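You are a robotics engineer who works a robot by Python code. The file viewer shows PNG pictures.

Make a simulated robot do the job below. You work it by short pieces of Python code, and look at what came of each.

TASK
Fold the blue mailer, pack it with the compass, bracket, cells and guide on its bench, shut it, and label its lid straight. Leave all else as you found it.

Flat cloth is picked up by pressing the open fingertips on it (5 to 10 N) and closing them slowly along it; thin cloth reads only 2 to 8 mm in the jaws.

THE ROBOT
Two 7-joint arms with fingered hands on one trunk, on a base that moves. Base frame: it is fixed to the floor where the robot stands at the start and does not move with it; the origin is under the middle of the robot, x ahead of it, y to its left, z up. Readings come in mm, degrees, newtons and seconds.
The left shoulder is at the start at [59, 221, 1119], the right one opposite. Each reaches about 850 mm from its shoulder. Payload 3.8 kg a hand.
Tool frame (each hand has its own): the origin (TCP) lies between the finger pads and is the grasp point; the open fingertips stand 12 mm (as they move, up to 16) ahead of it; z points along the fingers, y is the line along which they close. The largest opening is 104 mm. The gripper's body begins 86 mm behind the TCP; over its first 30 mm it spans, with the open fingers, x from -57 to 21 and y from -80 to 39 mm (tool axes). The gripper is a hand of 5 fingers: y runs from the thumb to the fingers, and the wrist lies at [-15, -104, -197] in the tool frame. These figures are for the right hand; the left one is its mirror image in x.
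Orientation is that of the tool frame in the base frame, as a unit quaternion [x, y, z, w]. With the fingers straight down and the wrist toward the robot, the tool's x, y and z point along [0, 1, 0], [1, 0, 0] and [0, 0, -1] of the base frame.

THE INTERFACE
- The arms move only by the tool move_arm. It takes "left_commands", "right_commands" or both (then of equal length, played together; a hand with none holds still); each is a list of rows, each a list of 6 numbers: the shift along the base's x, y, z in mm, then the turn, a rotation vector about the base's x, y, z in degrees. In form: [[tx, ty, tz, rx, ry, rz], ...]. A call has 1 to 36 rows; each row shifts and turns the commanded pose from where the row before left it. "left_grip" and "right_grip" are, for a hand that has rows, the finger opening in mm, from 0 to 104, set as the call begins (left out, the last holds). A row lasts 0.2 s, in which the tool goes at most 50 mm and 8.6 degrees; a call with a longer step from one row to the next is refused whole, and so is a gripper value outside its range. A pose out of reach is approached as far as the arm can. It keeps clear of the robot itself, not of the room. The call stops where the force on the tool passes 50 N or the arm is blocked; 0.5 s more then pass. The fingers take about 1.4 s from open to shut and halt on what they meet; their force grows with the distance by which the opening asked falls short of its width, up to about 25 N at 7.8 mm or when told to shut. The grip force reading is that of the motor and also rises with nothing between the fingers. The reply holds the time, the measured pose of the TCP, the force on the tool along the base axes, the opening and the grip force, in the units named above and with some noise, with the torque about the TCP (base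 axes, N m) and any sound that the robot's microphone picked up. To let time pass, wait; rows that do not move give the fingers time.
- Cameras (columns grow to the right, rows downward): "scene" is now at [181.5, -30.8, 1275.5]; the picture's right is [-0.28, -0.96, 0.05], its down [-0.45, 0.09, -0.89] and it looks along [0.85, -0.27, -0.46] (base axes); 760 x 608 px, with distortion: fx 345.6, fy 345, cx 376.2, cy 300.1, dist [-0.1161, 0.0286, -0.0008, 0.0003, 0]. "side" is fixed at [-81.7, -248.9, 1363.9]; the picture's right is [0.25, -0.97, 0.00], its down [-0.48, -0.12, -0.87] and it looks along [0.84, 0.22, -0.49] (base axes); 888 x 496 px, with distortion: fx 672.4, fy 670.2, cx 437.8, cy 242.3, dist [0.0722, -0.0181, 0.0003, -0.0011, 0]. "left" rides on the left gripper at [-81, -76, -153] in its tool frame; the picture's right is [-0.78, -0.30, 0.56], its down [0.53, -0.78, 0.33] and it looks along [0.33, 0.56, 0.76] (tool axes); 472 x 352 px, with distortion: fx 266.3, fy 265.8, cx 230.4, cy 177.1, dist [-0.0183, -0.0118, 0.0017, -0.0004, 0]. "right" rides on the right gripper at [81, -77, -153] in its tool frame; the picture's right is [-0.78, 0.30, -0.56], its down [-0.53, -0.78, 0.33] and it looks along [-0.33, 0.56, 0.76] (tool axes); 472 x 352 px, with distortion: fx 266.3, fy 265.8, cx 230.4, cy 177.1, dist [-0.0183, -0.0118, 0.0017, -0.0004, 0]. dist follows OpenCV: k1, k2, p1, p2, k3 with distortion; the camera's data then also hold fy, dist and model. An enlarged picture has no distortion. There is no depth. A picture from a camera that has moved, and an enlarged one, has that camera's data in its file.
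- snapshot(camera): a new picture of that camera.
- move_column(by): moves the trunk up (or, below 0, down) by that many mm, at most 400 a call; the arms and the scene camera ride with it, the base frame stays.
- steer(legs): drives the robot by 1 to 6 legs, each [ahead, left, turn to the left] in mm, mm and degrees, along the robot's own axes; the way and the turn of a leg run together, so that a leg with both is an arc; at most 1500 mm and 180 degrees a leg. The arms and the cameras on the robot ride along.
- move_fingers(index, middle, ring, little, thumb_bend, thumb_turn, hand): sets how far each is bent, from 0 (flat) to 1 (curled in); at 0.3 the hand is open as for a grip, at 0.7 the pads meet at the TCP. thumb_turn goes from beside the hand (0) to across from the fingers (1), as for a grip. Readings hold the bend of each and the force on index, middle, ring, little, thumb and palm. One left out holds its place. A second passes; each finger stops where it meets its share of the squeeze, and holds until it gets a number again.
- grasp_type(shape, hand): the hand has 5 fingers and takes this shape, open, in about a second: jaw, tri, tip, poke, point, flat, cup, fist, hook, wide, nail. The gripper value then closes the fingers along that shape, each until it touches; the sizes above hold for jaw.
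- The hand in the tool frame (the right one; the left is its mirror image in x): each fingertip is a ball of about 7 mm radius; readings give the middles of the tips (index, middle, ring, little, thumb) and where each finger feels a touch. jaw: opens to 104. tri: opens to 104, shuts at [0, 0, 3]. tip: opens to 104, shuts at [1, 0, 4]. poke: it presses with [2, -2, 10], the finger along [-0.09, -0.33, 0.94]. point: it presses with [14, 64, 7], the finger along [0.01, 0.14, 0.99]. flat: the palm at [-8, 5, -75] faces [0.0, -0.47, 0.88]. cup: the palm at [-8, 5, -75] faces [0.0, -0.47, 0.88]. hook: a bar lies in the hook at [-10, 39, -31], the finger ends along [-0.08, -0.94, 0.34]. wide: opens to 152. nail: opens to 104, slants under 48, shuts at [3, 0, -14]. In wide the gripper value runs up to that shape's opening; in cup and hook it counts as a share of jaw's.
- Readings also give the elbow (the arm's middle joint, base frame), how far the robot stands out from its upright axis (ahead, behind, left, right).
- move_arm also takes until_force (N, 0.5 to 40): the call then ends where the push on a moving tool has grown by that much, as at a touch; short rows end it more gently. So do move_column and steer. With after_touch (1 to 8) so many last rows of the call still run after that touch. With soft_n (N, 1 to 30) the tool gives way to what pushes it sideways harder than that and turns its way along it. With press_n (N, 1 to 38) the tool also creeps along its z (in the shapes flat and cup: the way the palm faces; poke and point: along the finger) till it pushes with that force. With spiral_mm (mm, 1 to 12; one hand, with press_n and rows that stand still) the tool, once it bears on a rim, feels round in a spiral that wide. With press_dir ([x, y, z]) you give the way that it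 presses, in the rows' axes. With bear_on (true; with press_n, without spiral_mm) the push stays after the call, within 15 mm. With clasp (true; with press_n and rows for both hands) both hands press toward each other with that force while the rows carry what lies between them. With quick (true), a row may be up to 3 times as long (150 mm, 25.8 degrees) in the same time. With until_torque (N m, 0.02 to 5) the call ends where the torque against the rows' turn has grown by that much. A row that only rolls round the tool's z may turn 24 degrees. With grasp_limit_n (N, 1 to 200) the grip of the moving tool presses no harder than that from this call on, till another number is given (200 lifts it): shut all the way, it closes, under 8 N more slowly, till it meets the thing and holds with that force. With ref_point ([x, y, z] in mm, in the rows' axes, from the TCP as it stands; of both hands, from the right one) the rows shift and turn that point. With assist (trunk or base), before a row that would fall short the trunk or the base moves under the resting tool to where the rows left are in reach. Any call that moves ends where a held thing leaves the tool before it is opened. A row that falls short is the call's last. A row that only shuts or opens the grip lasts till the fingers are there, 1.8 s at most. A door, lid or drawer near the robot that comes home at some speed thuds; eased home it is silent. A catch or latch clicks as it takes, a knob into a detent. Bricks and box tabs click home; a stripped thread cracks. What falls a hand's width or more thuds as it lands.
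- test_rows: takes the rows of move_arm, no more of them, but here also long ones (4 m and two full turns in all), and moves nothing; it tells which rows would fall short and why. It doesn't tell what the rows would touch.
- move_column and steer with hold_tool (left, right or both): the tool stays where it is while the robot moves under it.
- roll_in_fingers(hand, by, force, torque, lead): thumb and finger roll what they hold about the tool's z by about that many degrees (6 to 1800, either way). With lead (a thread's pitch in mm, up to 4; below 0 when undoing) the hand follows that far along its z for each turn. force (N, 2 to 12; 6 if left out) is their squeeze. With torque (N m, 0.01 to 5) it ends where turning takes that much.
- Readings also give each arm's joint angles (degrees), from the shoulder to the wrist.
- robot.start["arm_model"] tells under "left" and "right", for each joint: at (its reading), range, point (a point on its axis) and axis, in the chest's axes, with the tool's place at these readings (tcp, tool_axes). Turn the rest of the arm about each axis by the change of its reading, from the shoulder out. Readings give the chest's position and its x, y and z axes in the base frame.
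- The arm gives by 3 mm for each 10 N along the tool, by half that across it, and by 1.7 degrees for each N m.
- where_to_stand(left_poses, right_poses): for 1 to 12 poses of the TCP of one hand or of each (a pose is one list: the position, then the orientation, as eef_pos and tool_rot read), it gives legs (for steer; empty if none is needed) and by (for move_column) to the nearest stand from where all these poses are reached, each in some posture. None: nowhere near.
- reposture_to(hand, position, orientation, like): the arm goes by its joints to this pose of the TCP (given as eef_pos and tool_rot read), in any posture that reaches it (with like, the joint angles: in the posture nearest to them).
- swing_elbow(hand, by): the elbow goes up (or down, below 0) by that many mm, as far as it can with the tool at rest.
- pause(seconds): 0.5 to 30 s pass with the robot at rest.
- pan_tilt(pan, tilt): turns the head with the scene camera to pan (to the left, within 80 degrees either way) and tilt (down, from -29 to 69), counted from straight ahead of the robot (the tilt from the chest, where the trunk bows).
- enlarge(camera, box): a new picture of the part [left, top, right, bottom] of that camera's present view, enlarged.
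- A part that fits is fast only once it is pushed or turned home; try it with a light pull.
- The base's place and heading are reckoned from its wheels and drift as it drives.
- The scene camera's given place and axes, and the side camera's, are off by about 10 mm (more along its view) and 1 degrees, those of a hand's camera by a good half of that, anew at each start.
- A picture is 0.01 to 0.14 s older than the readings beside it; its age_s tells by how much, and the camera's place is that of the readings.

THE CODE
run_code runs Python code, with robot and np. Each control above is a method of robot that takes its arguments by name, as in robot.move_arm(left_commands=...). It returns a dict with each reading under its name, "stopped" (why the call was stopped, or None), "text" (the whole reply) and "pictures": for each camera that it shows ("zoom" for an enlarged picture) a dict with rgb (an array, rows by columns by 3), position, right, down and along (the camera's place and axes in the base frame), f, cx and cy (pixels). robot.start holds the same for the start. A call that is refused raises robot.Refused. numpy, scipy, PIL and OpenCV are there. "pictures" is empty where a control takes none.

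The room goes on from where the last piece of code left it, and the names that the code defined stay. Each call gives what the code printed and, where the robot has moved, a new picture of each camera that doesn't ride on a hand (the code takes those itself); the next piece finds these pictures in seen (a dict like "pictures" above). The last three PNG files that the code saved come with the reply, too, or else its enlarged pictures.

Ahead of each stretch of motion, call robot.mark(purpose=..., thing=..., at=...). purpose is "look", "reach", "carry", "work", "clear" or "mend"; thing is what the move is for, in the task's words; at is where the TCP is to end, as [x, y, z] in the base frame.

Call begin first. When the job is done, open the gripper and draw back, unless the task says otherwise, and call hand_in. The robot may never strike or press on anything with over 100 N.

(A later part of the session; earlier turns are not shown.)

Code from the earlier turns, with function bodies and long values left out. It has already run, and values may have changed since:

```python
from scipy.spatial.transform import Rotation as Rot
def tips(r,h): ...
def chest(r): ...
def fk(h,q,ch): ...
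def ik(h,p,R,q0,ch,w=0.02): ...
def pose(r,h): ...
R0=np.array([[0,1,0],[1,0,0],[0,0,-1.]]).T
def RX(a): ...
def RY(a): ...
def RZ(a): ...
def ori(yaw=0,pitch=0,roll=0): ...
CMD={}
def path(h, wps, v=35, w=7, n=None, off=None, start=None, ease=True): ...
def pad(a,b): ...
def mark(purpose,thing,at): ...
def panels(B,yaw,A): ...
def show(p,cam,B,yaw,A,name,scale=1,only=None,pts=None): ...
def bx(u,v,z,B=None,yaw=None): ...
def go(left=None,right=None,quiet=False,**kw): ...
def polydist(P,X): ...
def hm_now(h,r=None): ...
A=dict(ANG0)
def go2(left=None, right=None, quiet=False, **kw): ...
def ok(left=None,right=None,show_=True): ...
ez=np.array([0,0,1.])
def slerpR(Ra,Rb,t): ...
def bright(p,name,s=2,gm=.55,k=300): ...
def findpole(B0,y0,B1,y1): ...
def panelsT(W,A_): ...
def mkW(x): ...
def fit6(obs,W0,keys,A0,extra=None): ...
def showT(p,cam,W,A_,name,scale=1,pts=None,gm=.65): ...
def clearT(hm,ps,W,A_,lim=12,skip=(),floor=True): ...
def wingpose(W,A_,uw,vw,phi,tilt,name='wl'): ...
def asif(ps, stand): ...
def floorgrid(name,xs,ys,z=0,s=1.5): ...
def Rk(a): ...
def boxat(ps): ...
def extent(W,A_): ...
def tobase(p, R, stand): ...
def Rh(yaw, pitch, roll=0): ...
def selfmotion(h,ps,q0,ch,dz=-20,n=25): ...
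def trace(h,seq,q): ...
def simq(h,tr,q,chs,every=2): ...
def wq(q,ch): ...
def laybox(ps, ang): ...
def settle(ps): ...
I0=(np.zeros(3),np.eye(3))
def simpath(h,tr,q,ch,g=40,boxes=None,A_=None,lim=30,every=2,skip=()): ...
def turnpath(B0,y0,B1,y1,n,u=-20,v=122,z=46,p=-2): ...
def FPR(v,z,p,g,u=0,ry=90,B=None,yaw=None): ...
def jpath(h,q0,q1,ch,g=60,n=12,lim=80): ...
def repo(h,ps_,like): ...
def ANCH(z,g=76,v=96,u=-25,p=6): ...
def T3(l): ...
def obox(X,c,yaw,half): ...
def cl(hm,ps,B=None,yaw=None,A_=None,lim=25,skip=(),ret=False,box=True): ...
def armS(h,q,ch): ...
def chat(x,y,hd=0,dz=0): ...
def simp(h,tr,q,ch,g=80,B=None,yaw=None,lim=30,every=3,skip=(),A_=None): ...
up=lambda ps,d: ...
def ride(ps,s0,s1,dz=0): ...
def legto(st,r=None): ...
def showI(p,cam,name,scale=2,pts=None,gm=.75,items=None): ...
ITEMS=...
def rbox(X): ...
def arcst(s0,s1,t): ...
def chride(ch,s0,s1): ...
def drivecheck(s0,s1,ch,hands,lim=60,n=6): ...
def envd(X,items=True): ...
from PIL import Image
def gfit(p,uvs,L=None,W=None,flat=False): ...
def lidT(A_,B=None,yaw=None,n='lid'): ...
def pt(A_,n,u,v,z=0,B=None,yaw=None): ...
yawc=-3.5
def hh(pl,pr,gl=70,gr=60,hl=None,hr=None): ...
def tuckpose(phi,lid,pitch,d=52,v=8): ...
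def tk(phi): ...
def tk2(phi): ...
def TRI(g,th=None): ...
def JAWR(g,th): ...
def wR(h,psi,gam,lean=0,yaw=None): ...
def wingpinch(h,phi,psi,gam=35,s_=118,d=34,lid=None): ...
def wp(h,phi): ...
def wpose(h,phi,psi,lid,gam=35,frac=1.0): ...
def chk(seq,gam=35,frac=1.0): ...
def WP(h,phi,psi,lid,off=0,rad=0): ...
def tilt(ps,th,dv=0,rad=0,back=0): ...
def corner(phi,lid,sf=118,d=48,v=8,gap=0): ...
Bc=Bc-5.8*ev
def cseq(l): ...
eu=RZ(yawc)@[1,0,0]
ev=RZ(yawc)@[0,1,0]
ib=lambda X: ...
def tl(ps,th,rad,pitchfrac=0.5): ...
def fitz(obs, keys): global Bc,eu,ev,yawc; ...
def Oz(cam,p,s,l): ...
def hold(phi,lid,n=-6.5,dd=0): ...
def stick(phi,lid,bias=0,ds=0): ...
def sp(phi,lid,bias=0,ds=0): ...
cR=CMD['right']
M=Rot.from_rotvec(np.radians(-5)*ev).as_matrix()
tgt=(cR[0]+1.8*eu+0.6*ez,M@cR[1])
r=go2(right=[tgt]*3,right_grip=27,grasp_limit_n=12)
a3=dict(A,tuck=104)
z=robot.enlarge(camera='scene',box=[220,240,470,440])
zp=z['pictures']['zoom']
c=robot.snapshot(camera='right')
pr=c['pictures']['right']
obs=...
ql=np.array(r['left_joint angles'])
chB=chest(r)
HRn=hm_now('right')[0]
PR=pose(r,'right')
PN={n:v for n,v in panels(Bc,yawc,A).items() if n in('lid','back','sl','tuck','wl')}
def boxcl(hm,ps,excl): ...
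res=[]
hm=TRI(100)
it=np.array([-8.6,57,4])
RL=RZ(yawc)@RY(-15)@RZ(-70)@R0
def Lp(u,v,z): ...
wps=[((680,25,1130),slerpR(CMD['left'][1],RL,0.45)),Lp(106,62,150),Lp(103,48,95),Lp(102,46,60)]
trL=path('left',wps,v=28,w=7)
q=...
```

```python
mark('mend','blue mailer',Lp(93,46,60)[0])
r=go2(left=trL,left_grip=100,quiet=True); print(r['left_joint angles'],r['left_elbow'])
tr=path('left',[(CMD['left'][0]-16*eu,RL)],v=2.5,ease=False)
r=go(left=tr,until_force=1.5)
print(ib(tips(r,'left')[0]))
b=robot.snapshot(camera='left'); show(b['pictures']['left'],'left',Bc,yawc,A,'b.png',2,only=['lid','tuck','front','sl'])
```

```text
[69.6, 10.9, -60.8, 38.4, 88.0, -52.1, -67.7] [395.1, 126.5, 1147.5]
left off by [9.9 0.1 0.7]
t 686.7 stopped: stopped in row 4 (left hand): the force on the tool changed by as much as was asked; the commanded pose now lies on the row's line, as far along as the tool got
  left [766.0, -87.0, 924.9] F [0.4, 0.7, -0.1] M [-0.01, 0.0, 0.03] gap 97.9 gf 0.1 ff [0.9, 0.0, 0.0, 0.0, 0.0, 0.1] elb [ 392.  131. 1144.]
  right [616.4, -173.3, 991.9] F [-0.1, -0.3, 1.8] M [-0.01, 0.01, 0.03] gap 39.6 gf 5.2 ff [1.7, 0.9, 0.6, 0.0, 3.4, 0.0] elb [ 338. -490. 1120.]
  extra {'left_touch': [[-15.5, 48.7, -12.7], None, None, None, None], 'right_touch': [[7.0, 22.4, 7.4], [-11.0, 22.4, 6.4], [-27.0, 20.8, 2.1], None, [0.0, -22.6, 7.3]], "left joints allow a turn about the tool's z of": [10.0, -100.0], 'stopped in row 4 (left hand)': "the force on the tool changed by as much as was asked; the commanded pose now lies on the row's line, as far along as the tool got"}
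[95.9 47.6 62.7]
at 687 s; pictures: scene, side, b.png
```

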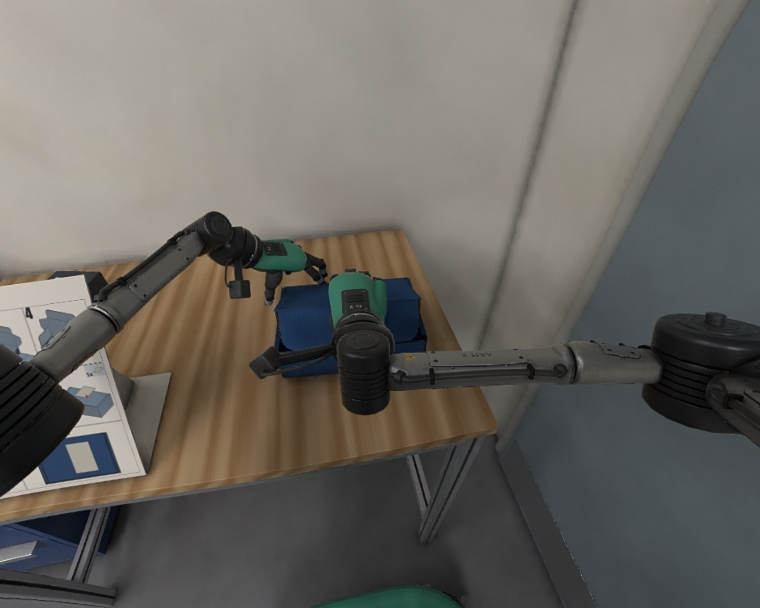

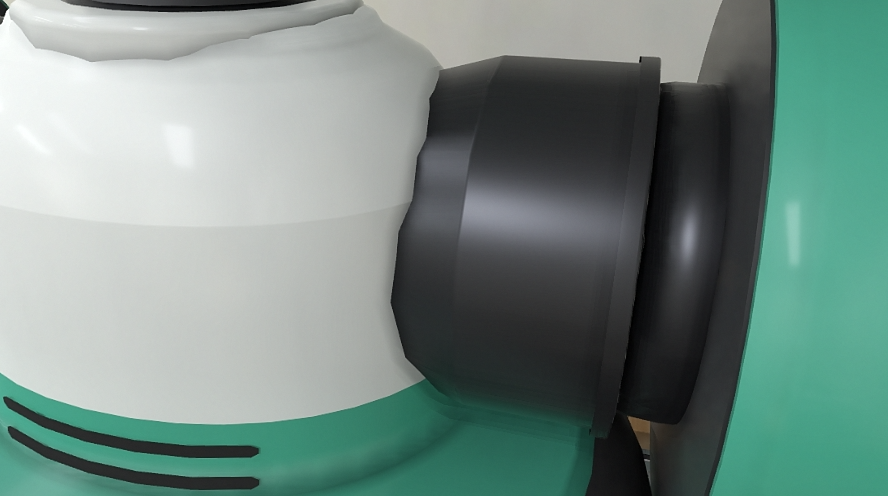

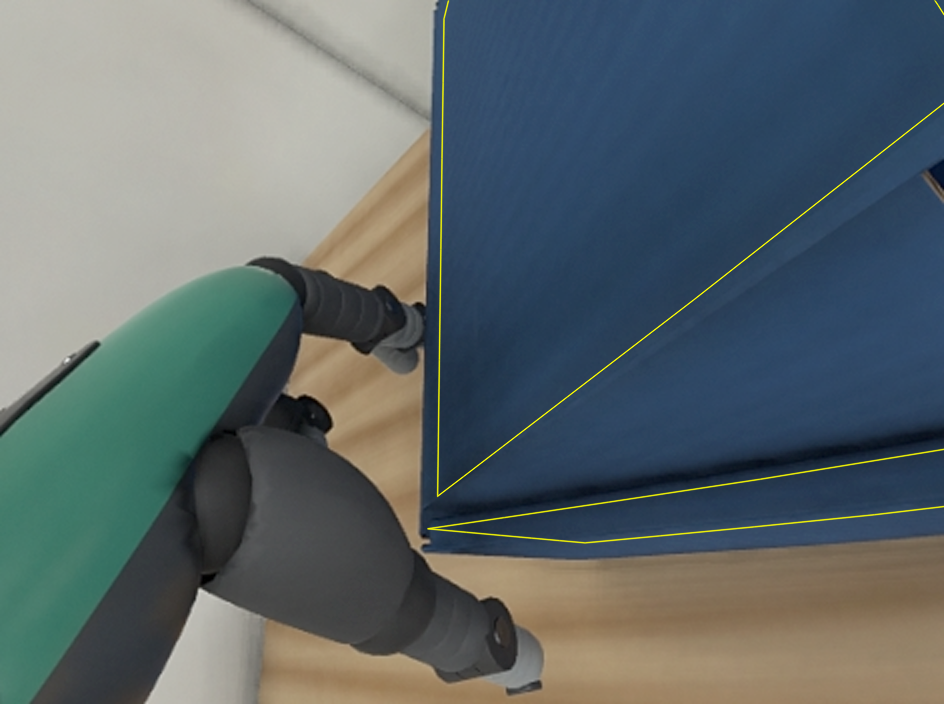

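```python
cR=CMD['right']
tr=path('right',[(cR[0]+16*eu-1.5*ez,cR[1])],n=5)
r=go2(right=tr+[tr[-1]],right_grip=36,grasp_limit_n=200)
a3=dict(A,tuck=106)
z=robot.enlarge(camera='scene',box=[220,240,470,440]); zp=z['pictures']['zoom']; show(zp,'scene',Bc,yawc,a3,'z.png',1,only=['front','lid'])
c=robot.snapshot(camera='right'); show(c['pictures']['right'],'right',Bc,yawc,a3,'c.png',2,only=['lid','tuck','front'])
```

```text
t 688.2 stopped: None
  left [768.1, -86.3, 924.6] F [3.8, 1.7, 0.1] M [-0.04, 0.05, 0.22] gap 96.2 gf 0.0 ff [3.9, 0.0, 0.0, 0.1, 0.1, 0.1] elb [ 394.  131. 1143.]
  right [630.5, -175.9, 989.3] F [-6.5, -0.8, 3.0] M [-0.01, 0.04, 0.01] gap 38.1 gf 5.1 ff [1.2, 0.5, 0.0, 0.0, 5.7, 0.1] elb [ 341. -489. 1119.]
  extra {'left_touch': [[-15.1, 51.7, -12.8], None, None, None, None], 'right_touch': [[5.9, 19.5, 6.3], [-11.4, 19.6, 5.9], None, None, [-0.6, -21.6, 6.1]], "right joints allow a turn about the tool's z of": [90.0, -90.0]}
at 688 s; pictures: scene, side, z.png, c.png
```

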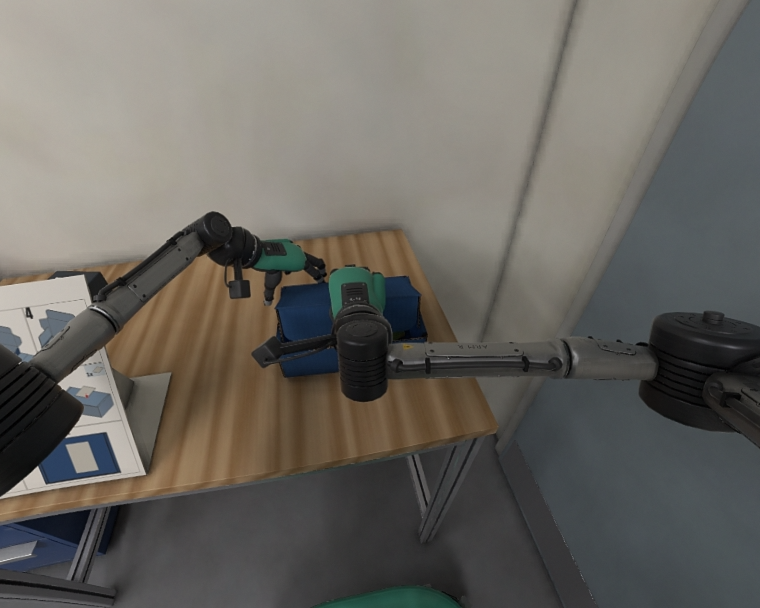

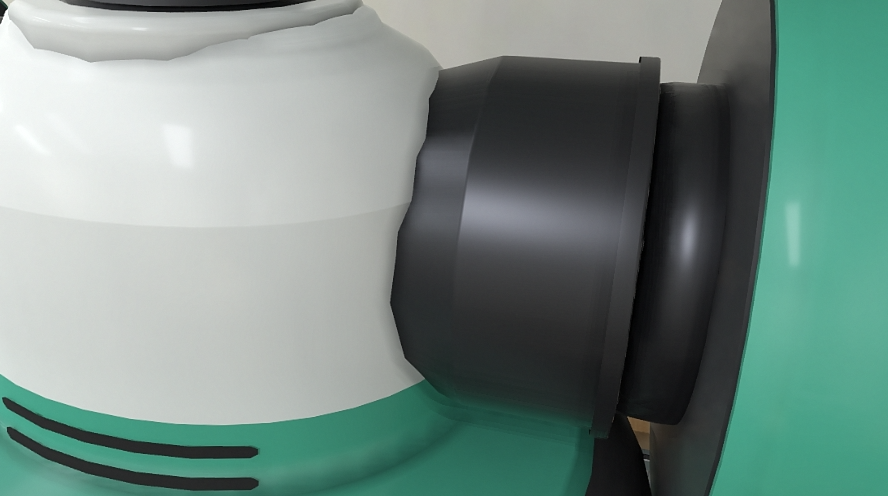

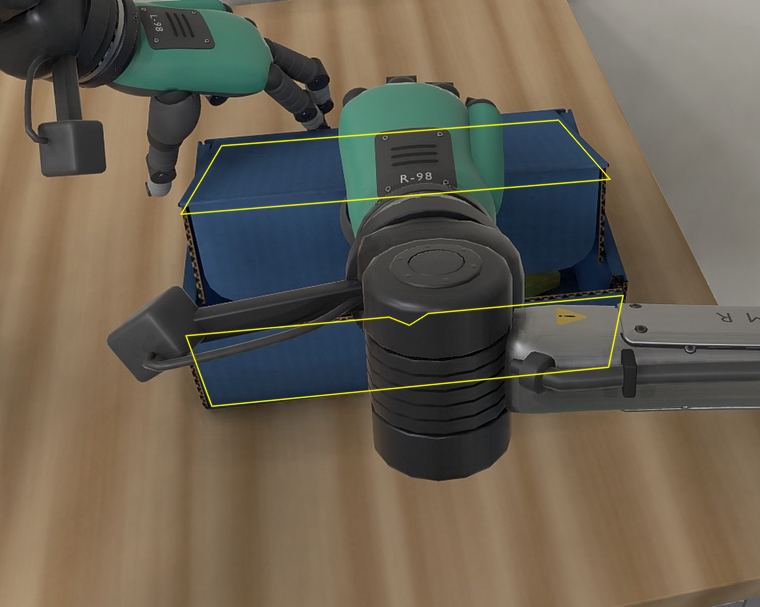

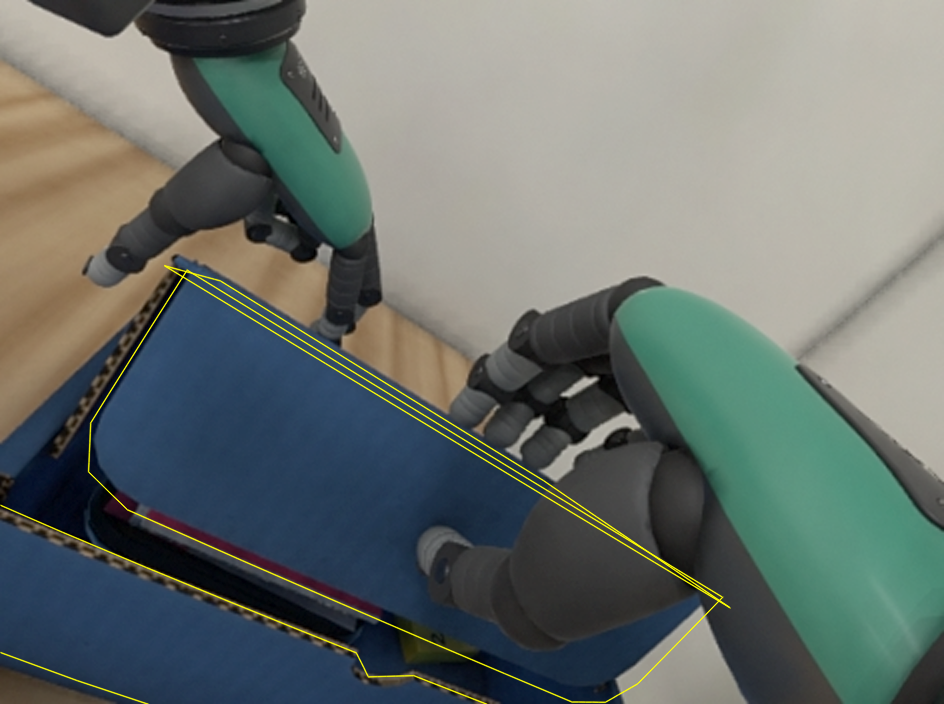

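```python
pr=c['pictures']['right']; A['tuck']=108
obs=Oz('scene',zp,1,[(178,205,'lid',309.5,114.5,-1.5),(608,167,'lid',309.5,-114.5,-1.5),(207,408,'base',-80,125.5,-3),(220,138,'lid',156,114.5,-3),(556,110,'lid',156,-114.5,-3),(621,291,'front',-156,-122.5,-1.5)])
obs+=Oz('right',pr,2,[(175,257,'lid',309.5,114.5,-1.5),(135,501,'tuck',380,90,-3),(55,454,'wl',280,182,-1.5),(356,658,'front',-156,11,-1.5),(415,682,'front',-156,-11,-1.5)])
fitz(obs,['front','back','lid','tuck'])
hinge=pt(A,'lid',156,0,-1.5); T=tips(r,'right'); FT=np.array(r['right_fingertips']); HRn=hm_now('right')[0]; PR=pose(r,'right'); cR=CMD['right']
TT=np.linalg.inv(lidT(A,n='tuck')); TL=np.linalg.inv(lidT(A)); th_t=(TT@np.r_[T[4],1])[:3]; n0=(TL@np.r_[T[1],1])[2]
print('thumb on tuck',th_t-[309.5,0,0],'finger on lid',(TL@np.r_[T[1],1])[:3]-[156,0,0],ib(T[4]),'tip',ib(pt(A,'tuck',380,0,-3)))
l0=A['lid']; ph0=A['tuck']; d0=th_t[0]-309.5
seq=[(ph0-.5,l0+1.5,0),(ph0-1.5,l0+4.5,0),(ph0-3,l0+7.5,-1),(ph0-4,l0+10.5,-4),(ph0-5,l0+13,-8)]
out=[hold(ph,ld,n0+0.8,dd) for ph,ld,dd in seq]
for o in out: print(np.round(o[0][0]),round(o[1],1),round(o[2]),'thumb',ib(o[0][0]+o[0][1]@FT[4]),'tip',ib(pt(o[3],'tuck',380,0,-3)),cl(HRn,o[0],A_=o[3],lim=20,skip=('tuck','lid')),hh(pose(r,'left'),o[0],hl=TRI(98),hr=HRn)[0])
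print(np.degrees(Rot.from_matrix(PR[1]@ori(yawc).T).as_rotvec()),cR[0]-PR[0])
```

```text
fit [ 678.3 -183.7  863.3] -3.7 {'front': np.float64(82.3), 'back': np.float64(90.0), 'lid': np.float64(63.1), 'tuck': np.float64(108.1)} res [ 1.5  0.3 -0.1  0.4  0.5  0.1 -0.7  0.2 -1.   0.4  1.3  1.7  0.1 -0.8 -0.3 -0.1  0.7 -0.1  0.  -0.8 -0.5 -1.3]
thumb on tuck [37.2  4.4 -6.6] finger on lid [121.5  -6.3  -9.3] [-68.7   4.4 108.8] tip [-70.2  -0.   75.3]
[ 629. -175.  985.] -32.8 120 thumb [-69.9   4.4 105. ] tip [-70.7   0.   71.5]  92
[ 627. -175.  979.] -36.0 121 thumb [-71.9   4.4  97.3] tip [-71.5  -0.   63.8] front:thumbD17 95
[ 624. -175.  973.] -37.3 121 thumb [-73.7   4.4  90.6] tip [-72.6  -0.   56.1] front:thumbD10 98
[ 624. -175.  967.] -34.9 118 thumb [-74.8   4.4  85.7] tip [-72.6  -0.   48.2] front:thumbD6 97
[ 624. -175.  963.] -30.9 115 thumb [-75.6   4.4  83. ] tip [-72.5  -0.   41.7] front:thumbD4 96
[ -2.5 -33.1  -1.4] [1.6 0.1 0.2]
at 688 s; pictures: none, as the robot has not moved
```

```python
off=np.array([1.3,0.1,0])
tr=[(o[0][0]+off,o[0][1]) for o in out[:4]]
mark('work','blue mailer',tr[-1][0])
if ok(right=tr): r=go2(right=tr+[tr[-1]])
a3=out[3][3]
z=robot.enlarge(camera='scene',box=[220,240,470,440]); zp=z['pictures']['zoom']; show(zp,'scene',Bc,yawc,a3,'z.png',1,only=['front','lid'])
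c=robot.snapshot(camera='right'); show(c['pictures']['right'],'right',Bc,yawc,a3,'c.png',2,only=['lid'])
```

```text
4 rows: every row is in reach
t 689.5 stopped: None
  left [766.7, -88.1, 925.9] F [6.1, -1.1, 1.9] M [-0.04, 0.07, 0.28] gap 96.6 gf 0.1 ff [5.7, 0.0, 0.1, 0.0, 0.0, 0.1] elb [ 393.  131. 1145.]
  right [625.1, -174.4, 970.5] F [-6.6, -0.6, 5.4] M [-0.02, -0.16, 0.0] gap 38.1 gf 4.9 ff [3.4, 3.1, 0.3, 0.0, 4.3, 0.1] elb [ 329. -490. 1109.]
  extra {'left_touch': [[-13.7, 47.3, -12.2], None, None, None, None], 'right_touch': [[6.3, 20.9, 7.1], [-13.0, 24.1, 10.4], None, None, [-0.3, -22.1, 5.8]], "right joints allow a turn about the tool's z of": [100.0, -90.0]}
at 689 s; pictures: scene, side, z.png, c.png
```

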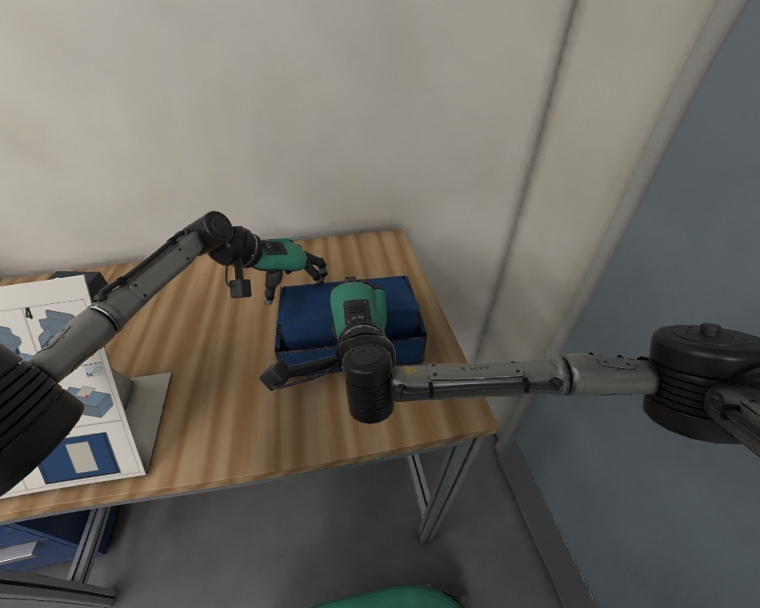

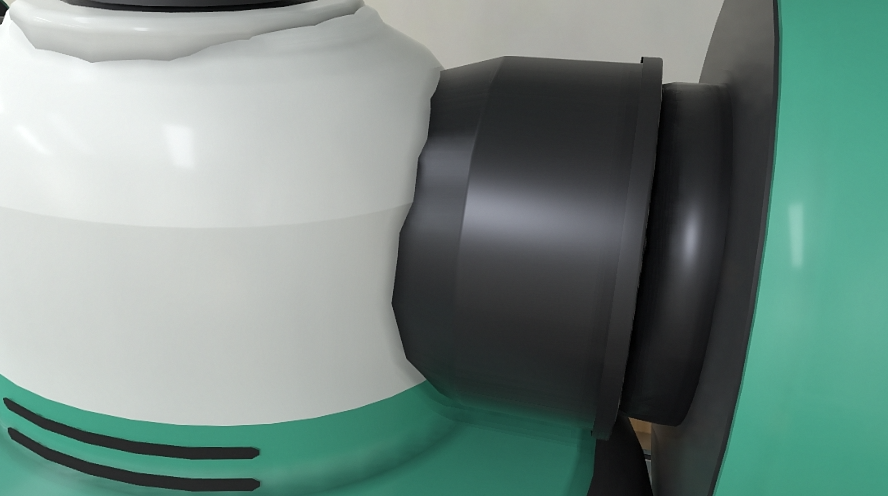

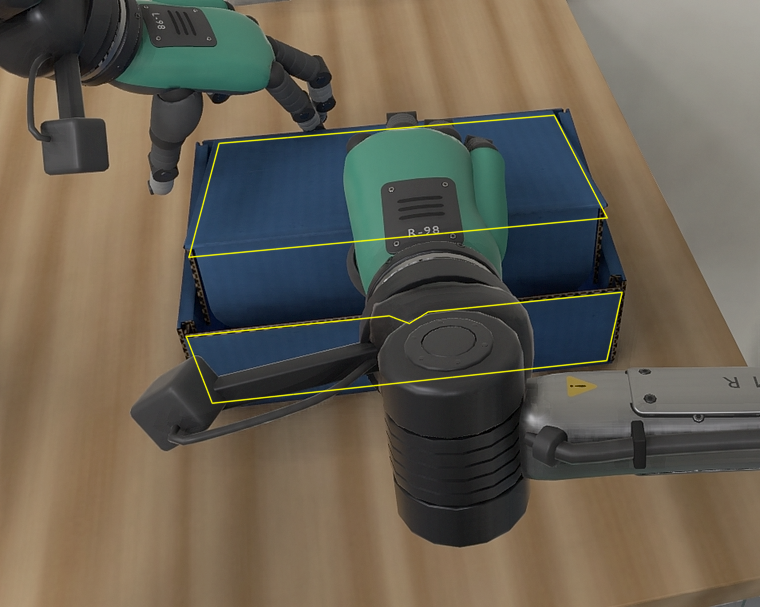

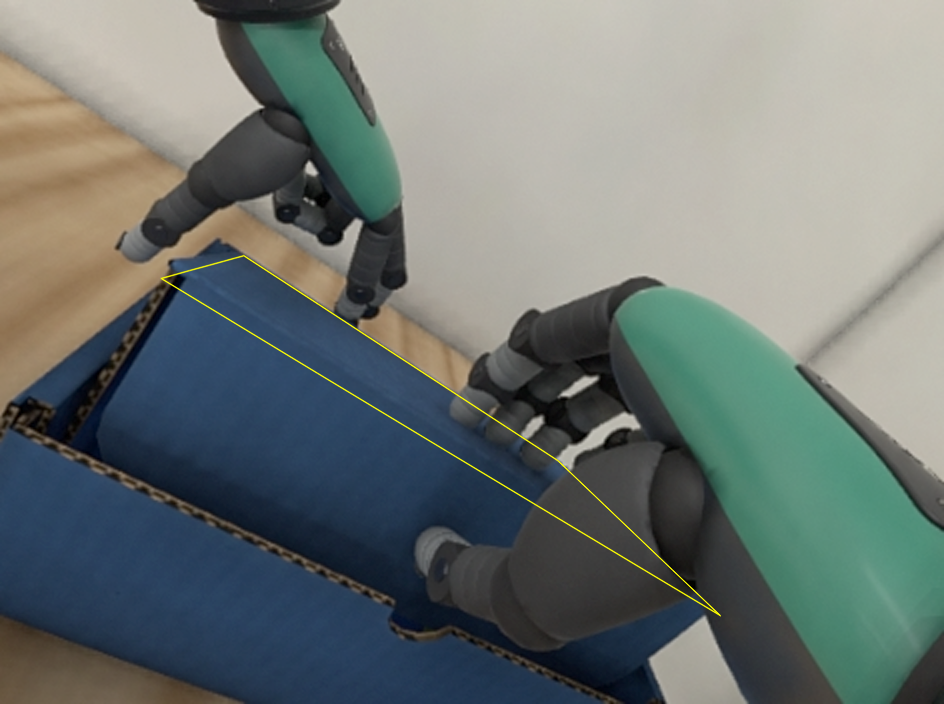

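```python
pr=c['pictures']['right']; A.update(lid=72,tuck=104)
obs=Oz('scene',zp,1,[(184,247,'lid',309.5,114.5,-1.5),(605,206,'lid',309.5,-114.5,-1.5),(218,138,'lid',156,114.5,-3),(556,112,'lid',156,-114.5,-3),(620,288,'front',-156,-122.5,-1.5),(186,331,'front',-156,122.5,-1.5),(612,361,'base',-80,-125.5,-3)])
obs+=Oz('right',pr,2,[(169,263,'lid',309.5,114.5,-1.5),(394,602,'front',-156,11,-1.5),(450,628,'front',-156,-11,-1.5),(12,424,'front',-156,122,-1.5)])
fitz(obs,['front','back','lid'])
T=tips(r,'right'); FT=np.array(r['right_fingertips']); HRn=hm_now('right')[0]; PR=pose(r,'right'); cR=CMD['right']
fl=(np.linalg.inv(lidT(A))@np.r_[T[1],1])[:3]; print(fl-[156,0,0]); p0=np.degrees(Rot.from_matrix(PR[1]@ori(yawc).T).as_rotvec())[1]; print(p0)
def fpose(lid,pit,ds,n=None):
    a=dict(A,lid=lid,tuck=92); F=(lidT(a)@np.r_[fl[0]+ds,fl[1],fl[2] if n is None else n,1])[:3]; R=ori(yawc,pit); return (F-R@FT[1],R),a
l0=A['lid']
seq=[(l0,p0+3,2,None),(l0+.5,p0+9,4,None),(l0+1.5,p0+16,6,-9.5),(l0+3,p0+23,7,-10),(l0+5,p0+30,8,-10.3),(l0+8,p0+36,8,-10.6),(l0+11,p0+40,8,-10.8),(l0+14,p0+41,8,-10.8)]
out=[fpose(*s_) for s_ in seq]
cL=CMD['left']; PLw=(np.array([630,110,1185.]),ori(-6))
wps=[(cL[0]+7*eu+6*ez,cL[1]),Lp(106,56,110),Lp(104,75,165),((690,30,1130),slerpR(PLw[1],RL,0.45)),PLw]
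trL=path('left',wps,v=30,w=7.5); trR=[o[0] for o in out]; print(len(trL))
a_,b_=pad(trL,trR); q=np.array(r['right_joint angles']); q2=np.array(r['left_joint angles']); chB=chest(r)
for i,(x,y) in enumerate(zip(a_,b_)):
    q,e,_=ik('right',*y,q,chB); q2,e2,_=ik('left',*x,q2,chB); aa=out[min(i,len(out)-1)][1]
    print(i,np.round(q),'thumb',ib(y[0]+y[1]@FT[4]),cl(HRn,y,A_=aa,lim=12),'|',np.round(q2),cl(TRI(100),x,A_=aa,lim=25),cl(armS('left',q2,chB),I0,lim=60),hh(x,y,hl=TRI(98),hr=HRn)[0])
ok(left=trL,right=trR)
```

```text
fit [ 680.9 -183.9  863.3] -3.7 {'front': np.float64(82.0), 'back': np.float64(92.0), 'lid': np.float64(70.1)} res [ 1.4  0.2  1.1  1.2  0.1  0.5 -1.5 -0.7  0.7  1.9  0.1  2.4 -0.8  0.2  0.9 -1.2  0.2 -1.5  0.3 -1.5  1.4 -1.5]
[117.9  -5.1 -10.1]
-35.34148519747884
16
0 [ 60.  35. -86. 113.  -9. -81.  89.] thumb [-78.8   6.6  92.6] front:thumbD11 lid:indexD-2 tuck:thumbD-9 | [ 71.  10. -60.  36.  88. -53. -69.] back:indexD11 lid:indexD11 sl:thumbD22 board:fore57 103
1 [ 62.  35. -83. 114.  -1. -81.  86.] thumb [-83.8   6.6  97. ] lid:indexD-2 tuck:thumbD-2 | [ 74.   9. -60.  34.  89. -55. -69.] back:indexD25 lid:indexD25 board:fore58 111
2 [ 63.  35. -80. 113.   9. -82.  82.] thumb [-89.1   6.6 100.8] lid:indexD-2 tuck:thumbD4 | [ 76.  11. -60.  37.  89. -58. -67.]  board:fore58 110
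3 [ 65.  34. -77. 111.  19. -83.  78.] thumb [-92.8   6.6 104.6] lid:indexD-2 tuck:thumbD9 | [ 77.  13. -59.  40.  89. -60. -65.]   102
4 [ 66.  32. -75. 108.  28. -84.  74.] thumb [-96.    6.6 107.2] lid:indexD-1 | [ 79.  16. -59.  43.  89. -63. -62.]   96
5 [ 66.  31. -73. 104.  34. -86.  70.] thumb [-98.    6.6 106.6] lid:indexD-1 | [ 79.  22. -59.  52.  87. -63. -53.]   86
6 [ 66.  30. -72. 101.  38. -86.  68.] thumb [-99.2   6.6 103.9] lid:indexD-1 | [ 78.  28. -60.  63.  84. -63. -40.]   80
7 [ 66.  30. -72. 100.  39. -86.  68.] thumb [-100.3    6.6   98.3] lid:indexD-0 | [ 78.  33. -60.  72.  80. -64. -28.]   85
8 [ 66.  30. -72. 100.  39. -86.  68.] thumb [-100.3    6.6   98.3] lid:indexD-0 | [ 78.  38. -60.  80.  77. -65. -16.]   92
9 [ 66.  30. -72. 100.  39. -86.  68.] thumb [-100.3    6.6   98.3] lid:indexD-0 | [ 78.  42. -60.  86.  74. -67.  -5.]   103
10 [ 66.  30. -72. 100.  39. -86.  68.] thumb [-100.3    6.6   98.3] lid:indexD-0 | [ 79.  45. -59.  91.  71. -70.   4.]   118
11 [ 66.  30. -72. 100.  39. -86.  68.] thumb [-100.3    6.6   98.3] lid:indexD-0 | [ 80.  48. -59.  95.  70. -74.  13.]   135
12 [ 66.  30. -72. 100.  39. -86.  68.] thumb [-100.3    6.6   98.3] lid:indexD-0 | [ 81.  51. -58.  99.  69. -77.  20.]   148
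13 [ 66.  30. -72. 100.  39. -86.  68.] thumb [-100.3    6.6   98.3] lid:indexD-0 | [ 82.  54. -57. 101.  68. -81.  27.]   157
14 [ 66.  30. -72. 100.  39. -86.  68.] thumb [-100.3    6.6   98.3] lid:indexD-0 | [ 83.  56. -56. 103.  68. -85.  32.]   166
15 [ 66.  30. -72. 100.  39. -86.  68.] thumb [-100.3    6.6   98.3] lid:indexD-0 | [ 83.  57. -56. 103.  68. -87.  35.]   171
16 rows: every row is in reach
at 689 s; pictures: scene, side
```

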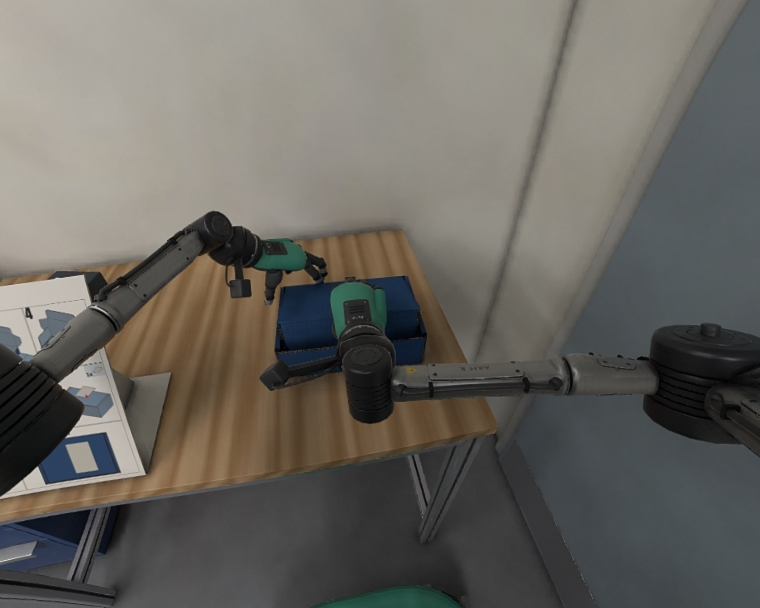

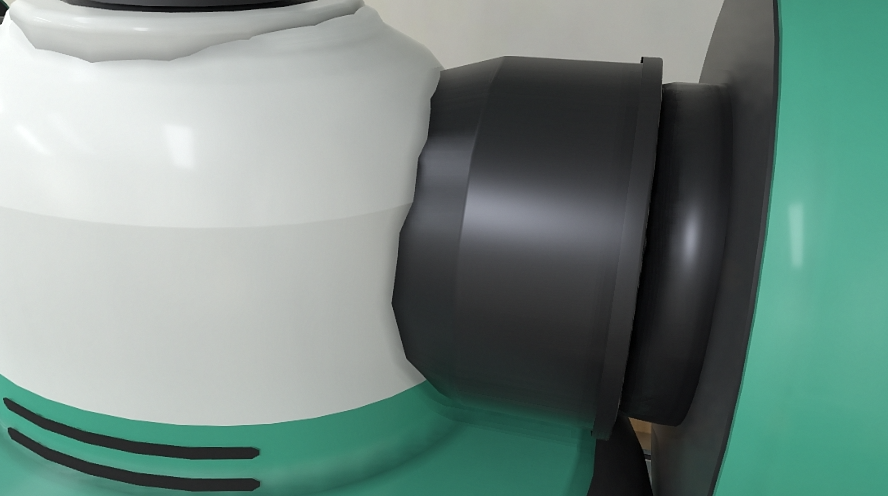

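```python
mark('work','blue mailer',trR[-1][0])
trL2=[cL]*2+trL
r=go2(left=trL2,right=trR,right_grip=42)
print(ib(tips(r,'right')[1]))
z=robot.enlarge(camera='scene',box=[240,250,450,400]); zp=z['pictures']['zoom']; Image.fromarray(np.clip((zp['rgb']/255.)**0.7*255,0,255).astype('u1')).save('z.png')
c=robot.snapshot(camera='right'); show(c['pictures']['right'],'right',Bc,yawc,out[-1][1],'c.png',2,only=['lid'])
```

```text
t 693.5 stopped: None
  left [630.3, 111.1, 1185.4] F [-0.1, -0.7, 0.0] M [-0.02, 0.04, -0.01] gap 96.5 gf 0.1 ff [0.0, 0.0, 0.1, 0.0, 0.1, 0.0] elb [ 302.  328. 1240.]
  right [608.6, -173.5, 963.4] F [-0.9, 0.0, 1.3] M [0.02, -0.04, 0.05] gap 40.6 gf 0.1 ff [1.6, 0.0, 0.1, 0.0, 0.0, 0.0] elb [ 360. -472. 1141.]
  extra {'right_touch': [[9.2, 26.3, 11.6], None, None, None, None], "left joints allow a turn about the tool's z of": [110.0, -130.0], "right joints allow a turn about the tool's z of": [120.0, -150.0]}
[-46.1  -4.8  95. ]
at 694 s; pictures: scene, side, z.png, c.png
```

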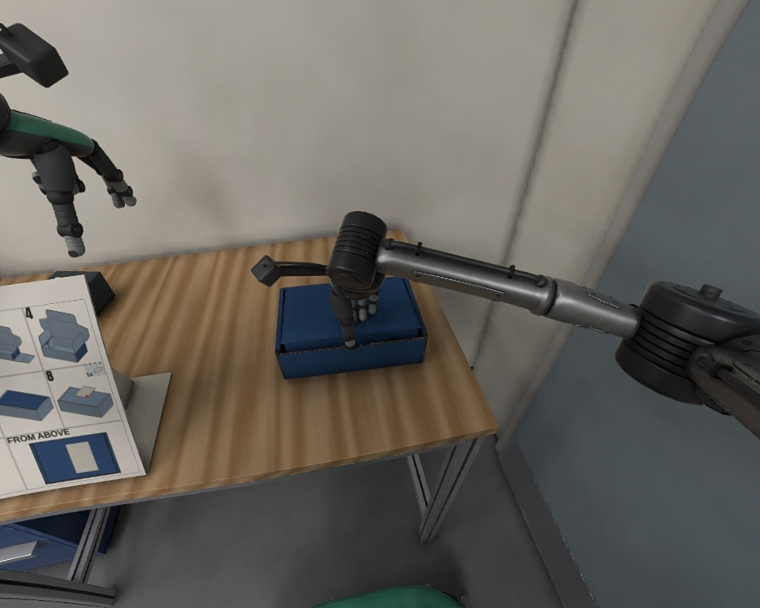

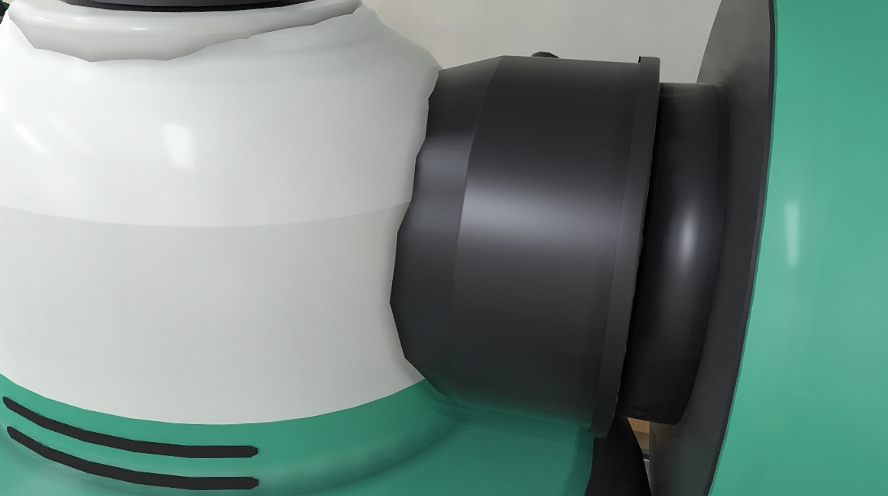

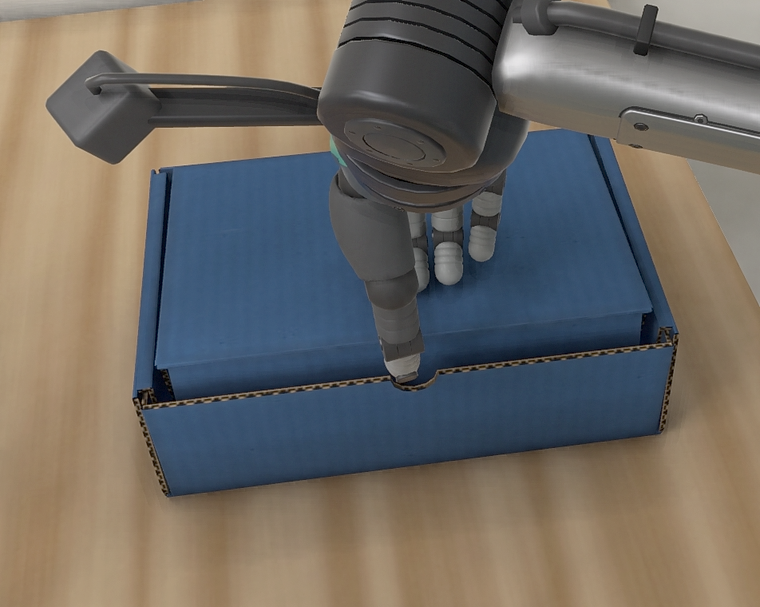

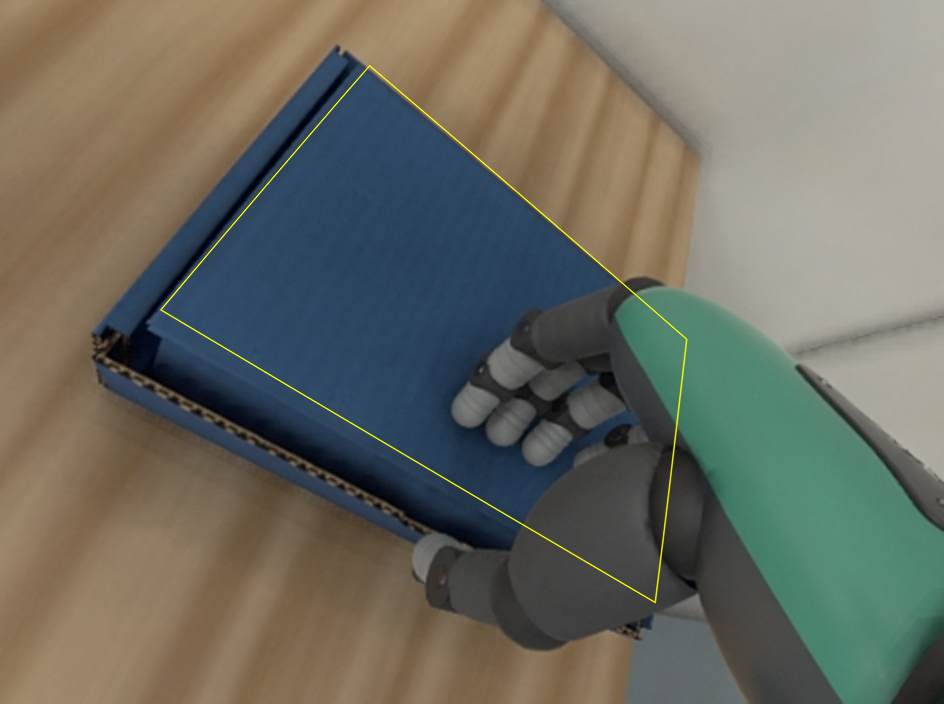

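```python
FT=np.array(r['right_fingertips']); cR=CMD['right']; F=cR[0]+cR[1]@FT[1]; R2=ori(yawc,11)
tr=path('right',[(F+[0,0,-10]-R2@FT[1],R2),(F+[0,0,-26]-R2@FT[1],R2)],v=3,ease=False)
mark('work','blue mailer',tr[-1][0])
r=go(right=tr,until_force=11); print(r['text'][-400:])
print(ib(tips(r,'right')[1]),ib(tips(r,'right')[4]))
z=robot.enlarge(camera='scene',box=[240,250,450,400]); zp=z['pictures']['zoom']; Image.fromarray(np.clip((zp['rgb']/255.)**0.7*255,0,255).astype('u1')).save('z.png')
c=robot.snapshot(camera='right'); bright(c['pictures']['right'],'c.png')
```

```text
right off by [ 2.3  0.5 12.4]
t 695.5 stopped: stopped in row 8 (right hand): the force on the tool changed by as much as was asked; the commanded pose now lies on the row's line, as far along as the tool got
  left [630.4, 110.9, 1185.3] F [0.0, -0.6, -0.6] M [0.0, -0.01, 0.01] gap 96.5 gf 0.1 ff [0.0, 0.1, 0.0, 0.1, 0.0, 0.0] elb [ 302.  328. 1240.]
  right [609.9, -172.9, 952.4] F [-0.9, -0.5, 4.2] M [0.05, -0.13, -0.02] gap 40.7 gf 0.1 ff [4.2, 0.0, 0.0, 0.0, 0.1, 0.0] elb [ 362. -464. 1137.]
  extra {'right_touch': [[9.8, 28.6, 11.4], None, None, None, None], "right joints allow a turn about the tool's z of": [100.0, -130.0], 'stopped in row 8 (right hand)': "the force on the tool changed by as much as was asked; the commanded pose now lies on the row's line, as far along as the tool got"}
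 x, y, heading: [93.0, -124.4, -0.4]
stands out: [611.0, 355.0, 530.0, 407.0]
chest position: [78.9, -124.3, 1250.0]
chest axes: [[0.9987, -0.0062, -0.0497], [0.0062, 1.0, -0.0001], [0.0497, -0.0002, 0.9988]]
head pan, tilt: [-10.1, 40.0]
stopped in row 8 (right hand): the force on the tool changed by as much as was asked; the commanded pose now lies on the row's line, as far along as the tool got
[-45.4  -4.2  81.7] [-99.6   5.8  90.9]
at 696 s; pictures: scene, side, z.png, c.png
```

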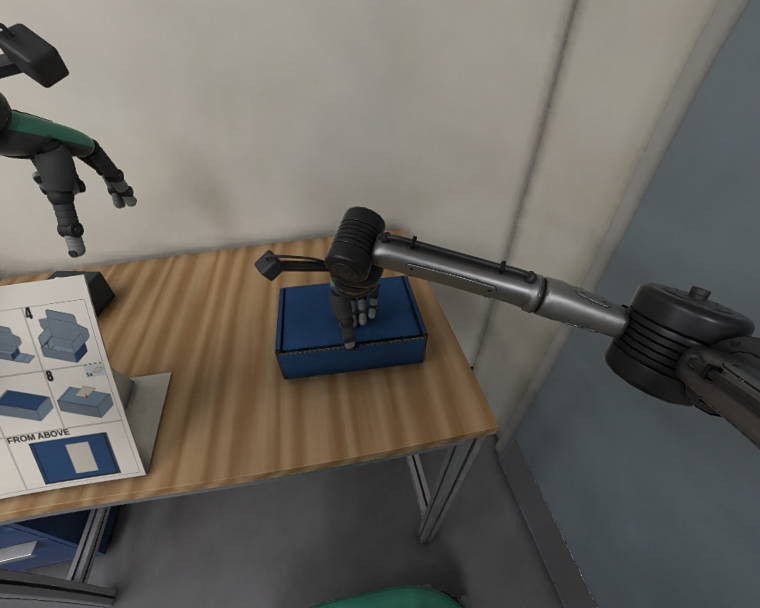

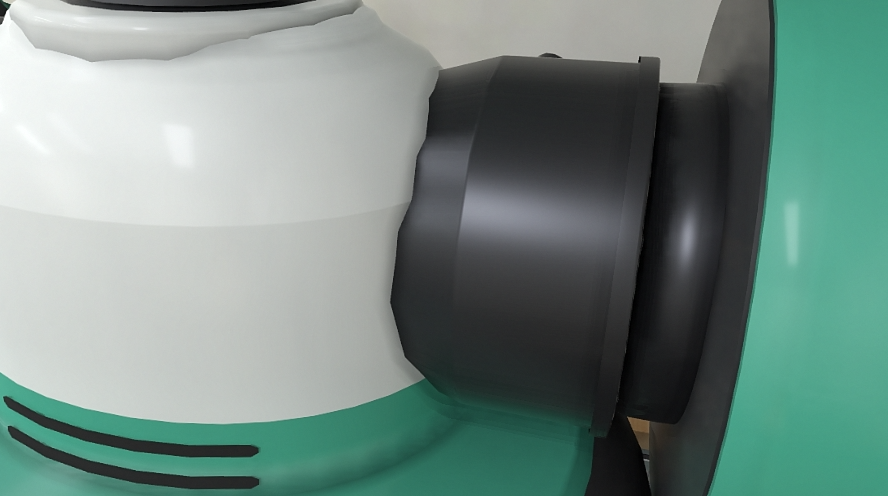

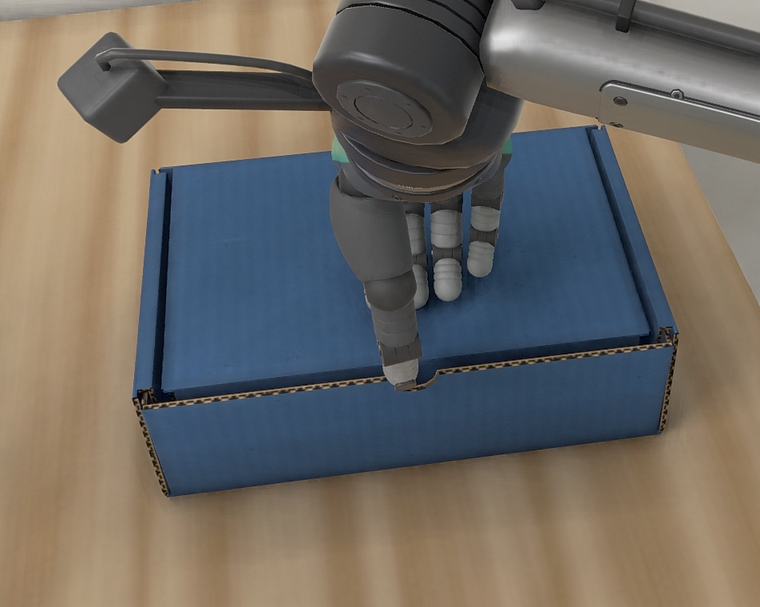

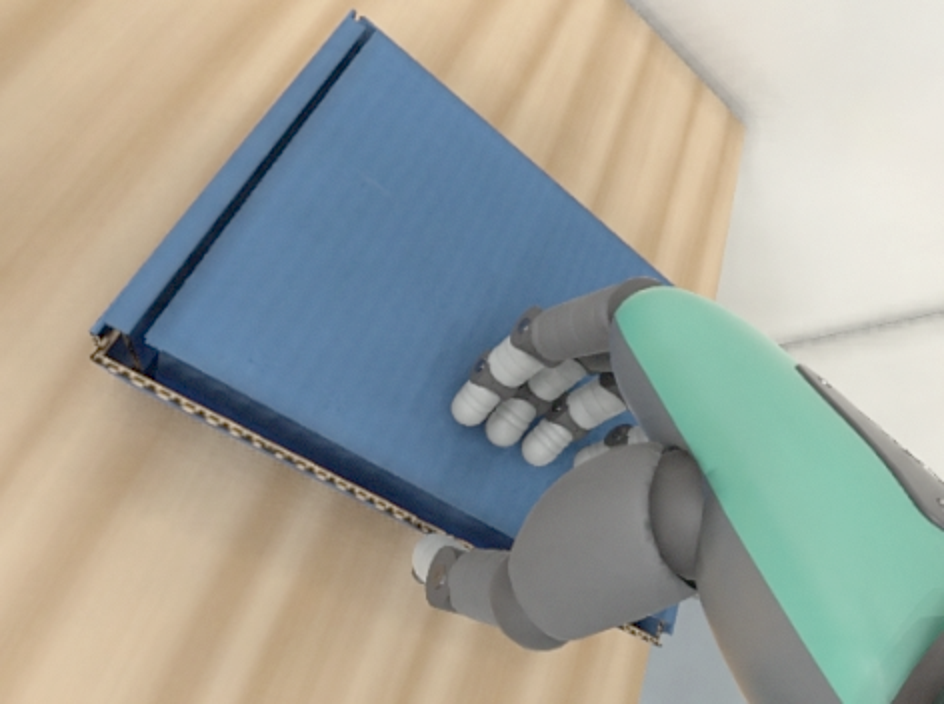

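```python
cR=CMD['right']
tr=path('right',[(cR[0]+[0,-2,25],ori(yawc,9)),(cR[0]+[5,-50,95],ori(0,2))],v=20)
mark('clear','blue mailer',tr[-1][0])
r=go2(right=tr,right_grip=50)
z=robot.enlarge(camera='scene',box=[240,250,450,400]); zp=z['pictures']['zoom']; Image.fromarray(np.clip((zp['rgb']/255.)**0.7*255,0,255).astype('u1')).save('z.png')
c=robot.snapshot(camera='right'); bright(c['pictures']['right'],'c.png'); b=robot.snapshot(camera='left'); bright(b['pictures']['left'],'b.png')
```

```text
right off by [-2.4  1.9 -0.3]
t 698.1 stopped: None
  left [630.6, 110.7, 1185.2] F [-0.4, -0.8, 0.1] M [-0.03, 0.02, 0.0] gap 96.5 gf 0.0 ff [0.1, 0.0, 0.0, 0.1, 0.1, 0.0] elb [ 301.  329. 1239.]
  right [612.5, -220.9, 1045.9] F [-0.7, 0.1, 0.2] M [0.0, -0.03, -0.01] gap 49.5 gf 0.0 ff [0.0, 0.1, 0.0, 0.1, 0.0, 0.1] elb [ 348. -510. 1174.]
  extra {"right joints allow a turn about the tool's z of": [140.0, -150.0]}
at 698 s; pictures: scene, side, z.png, c.png, b.png
```

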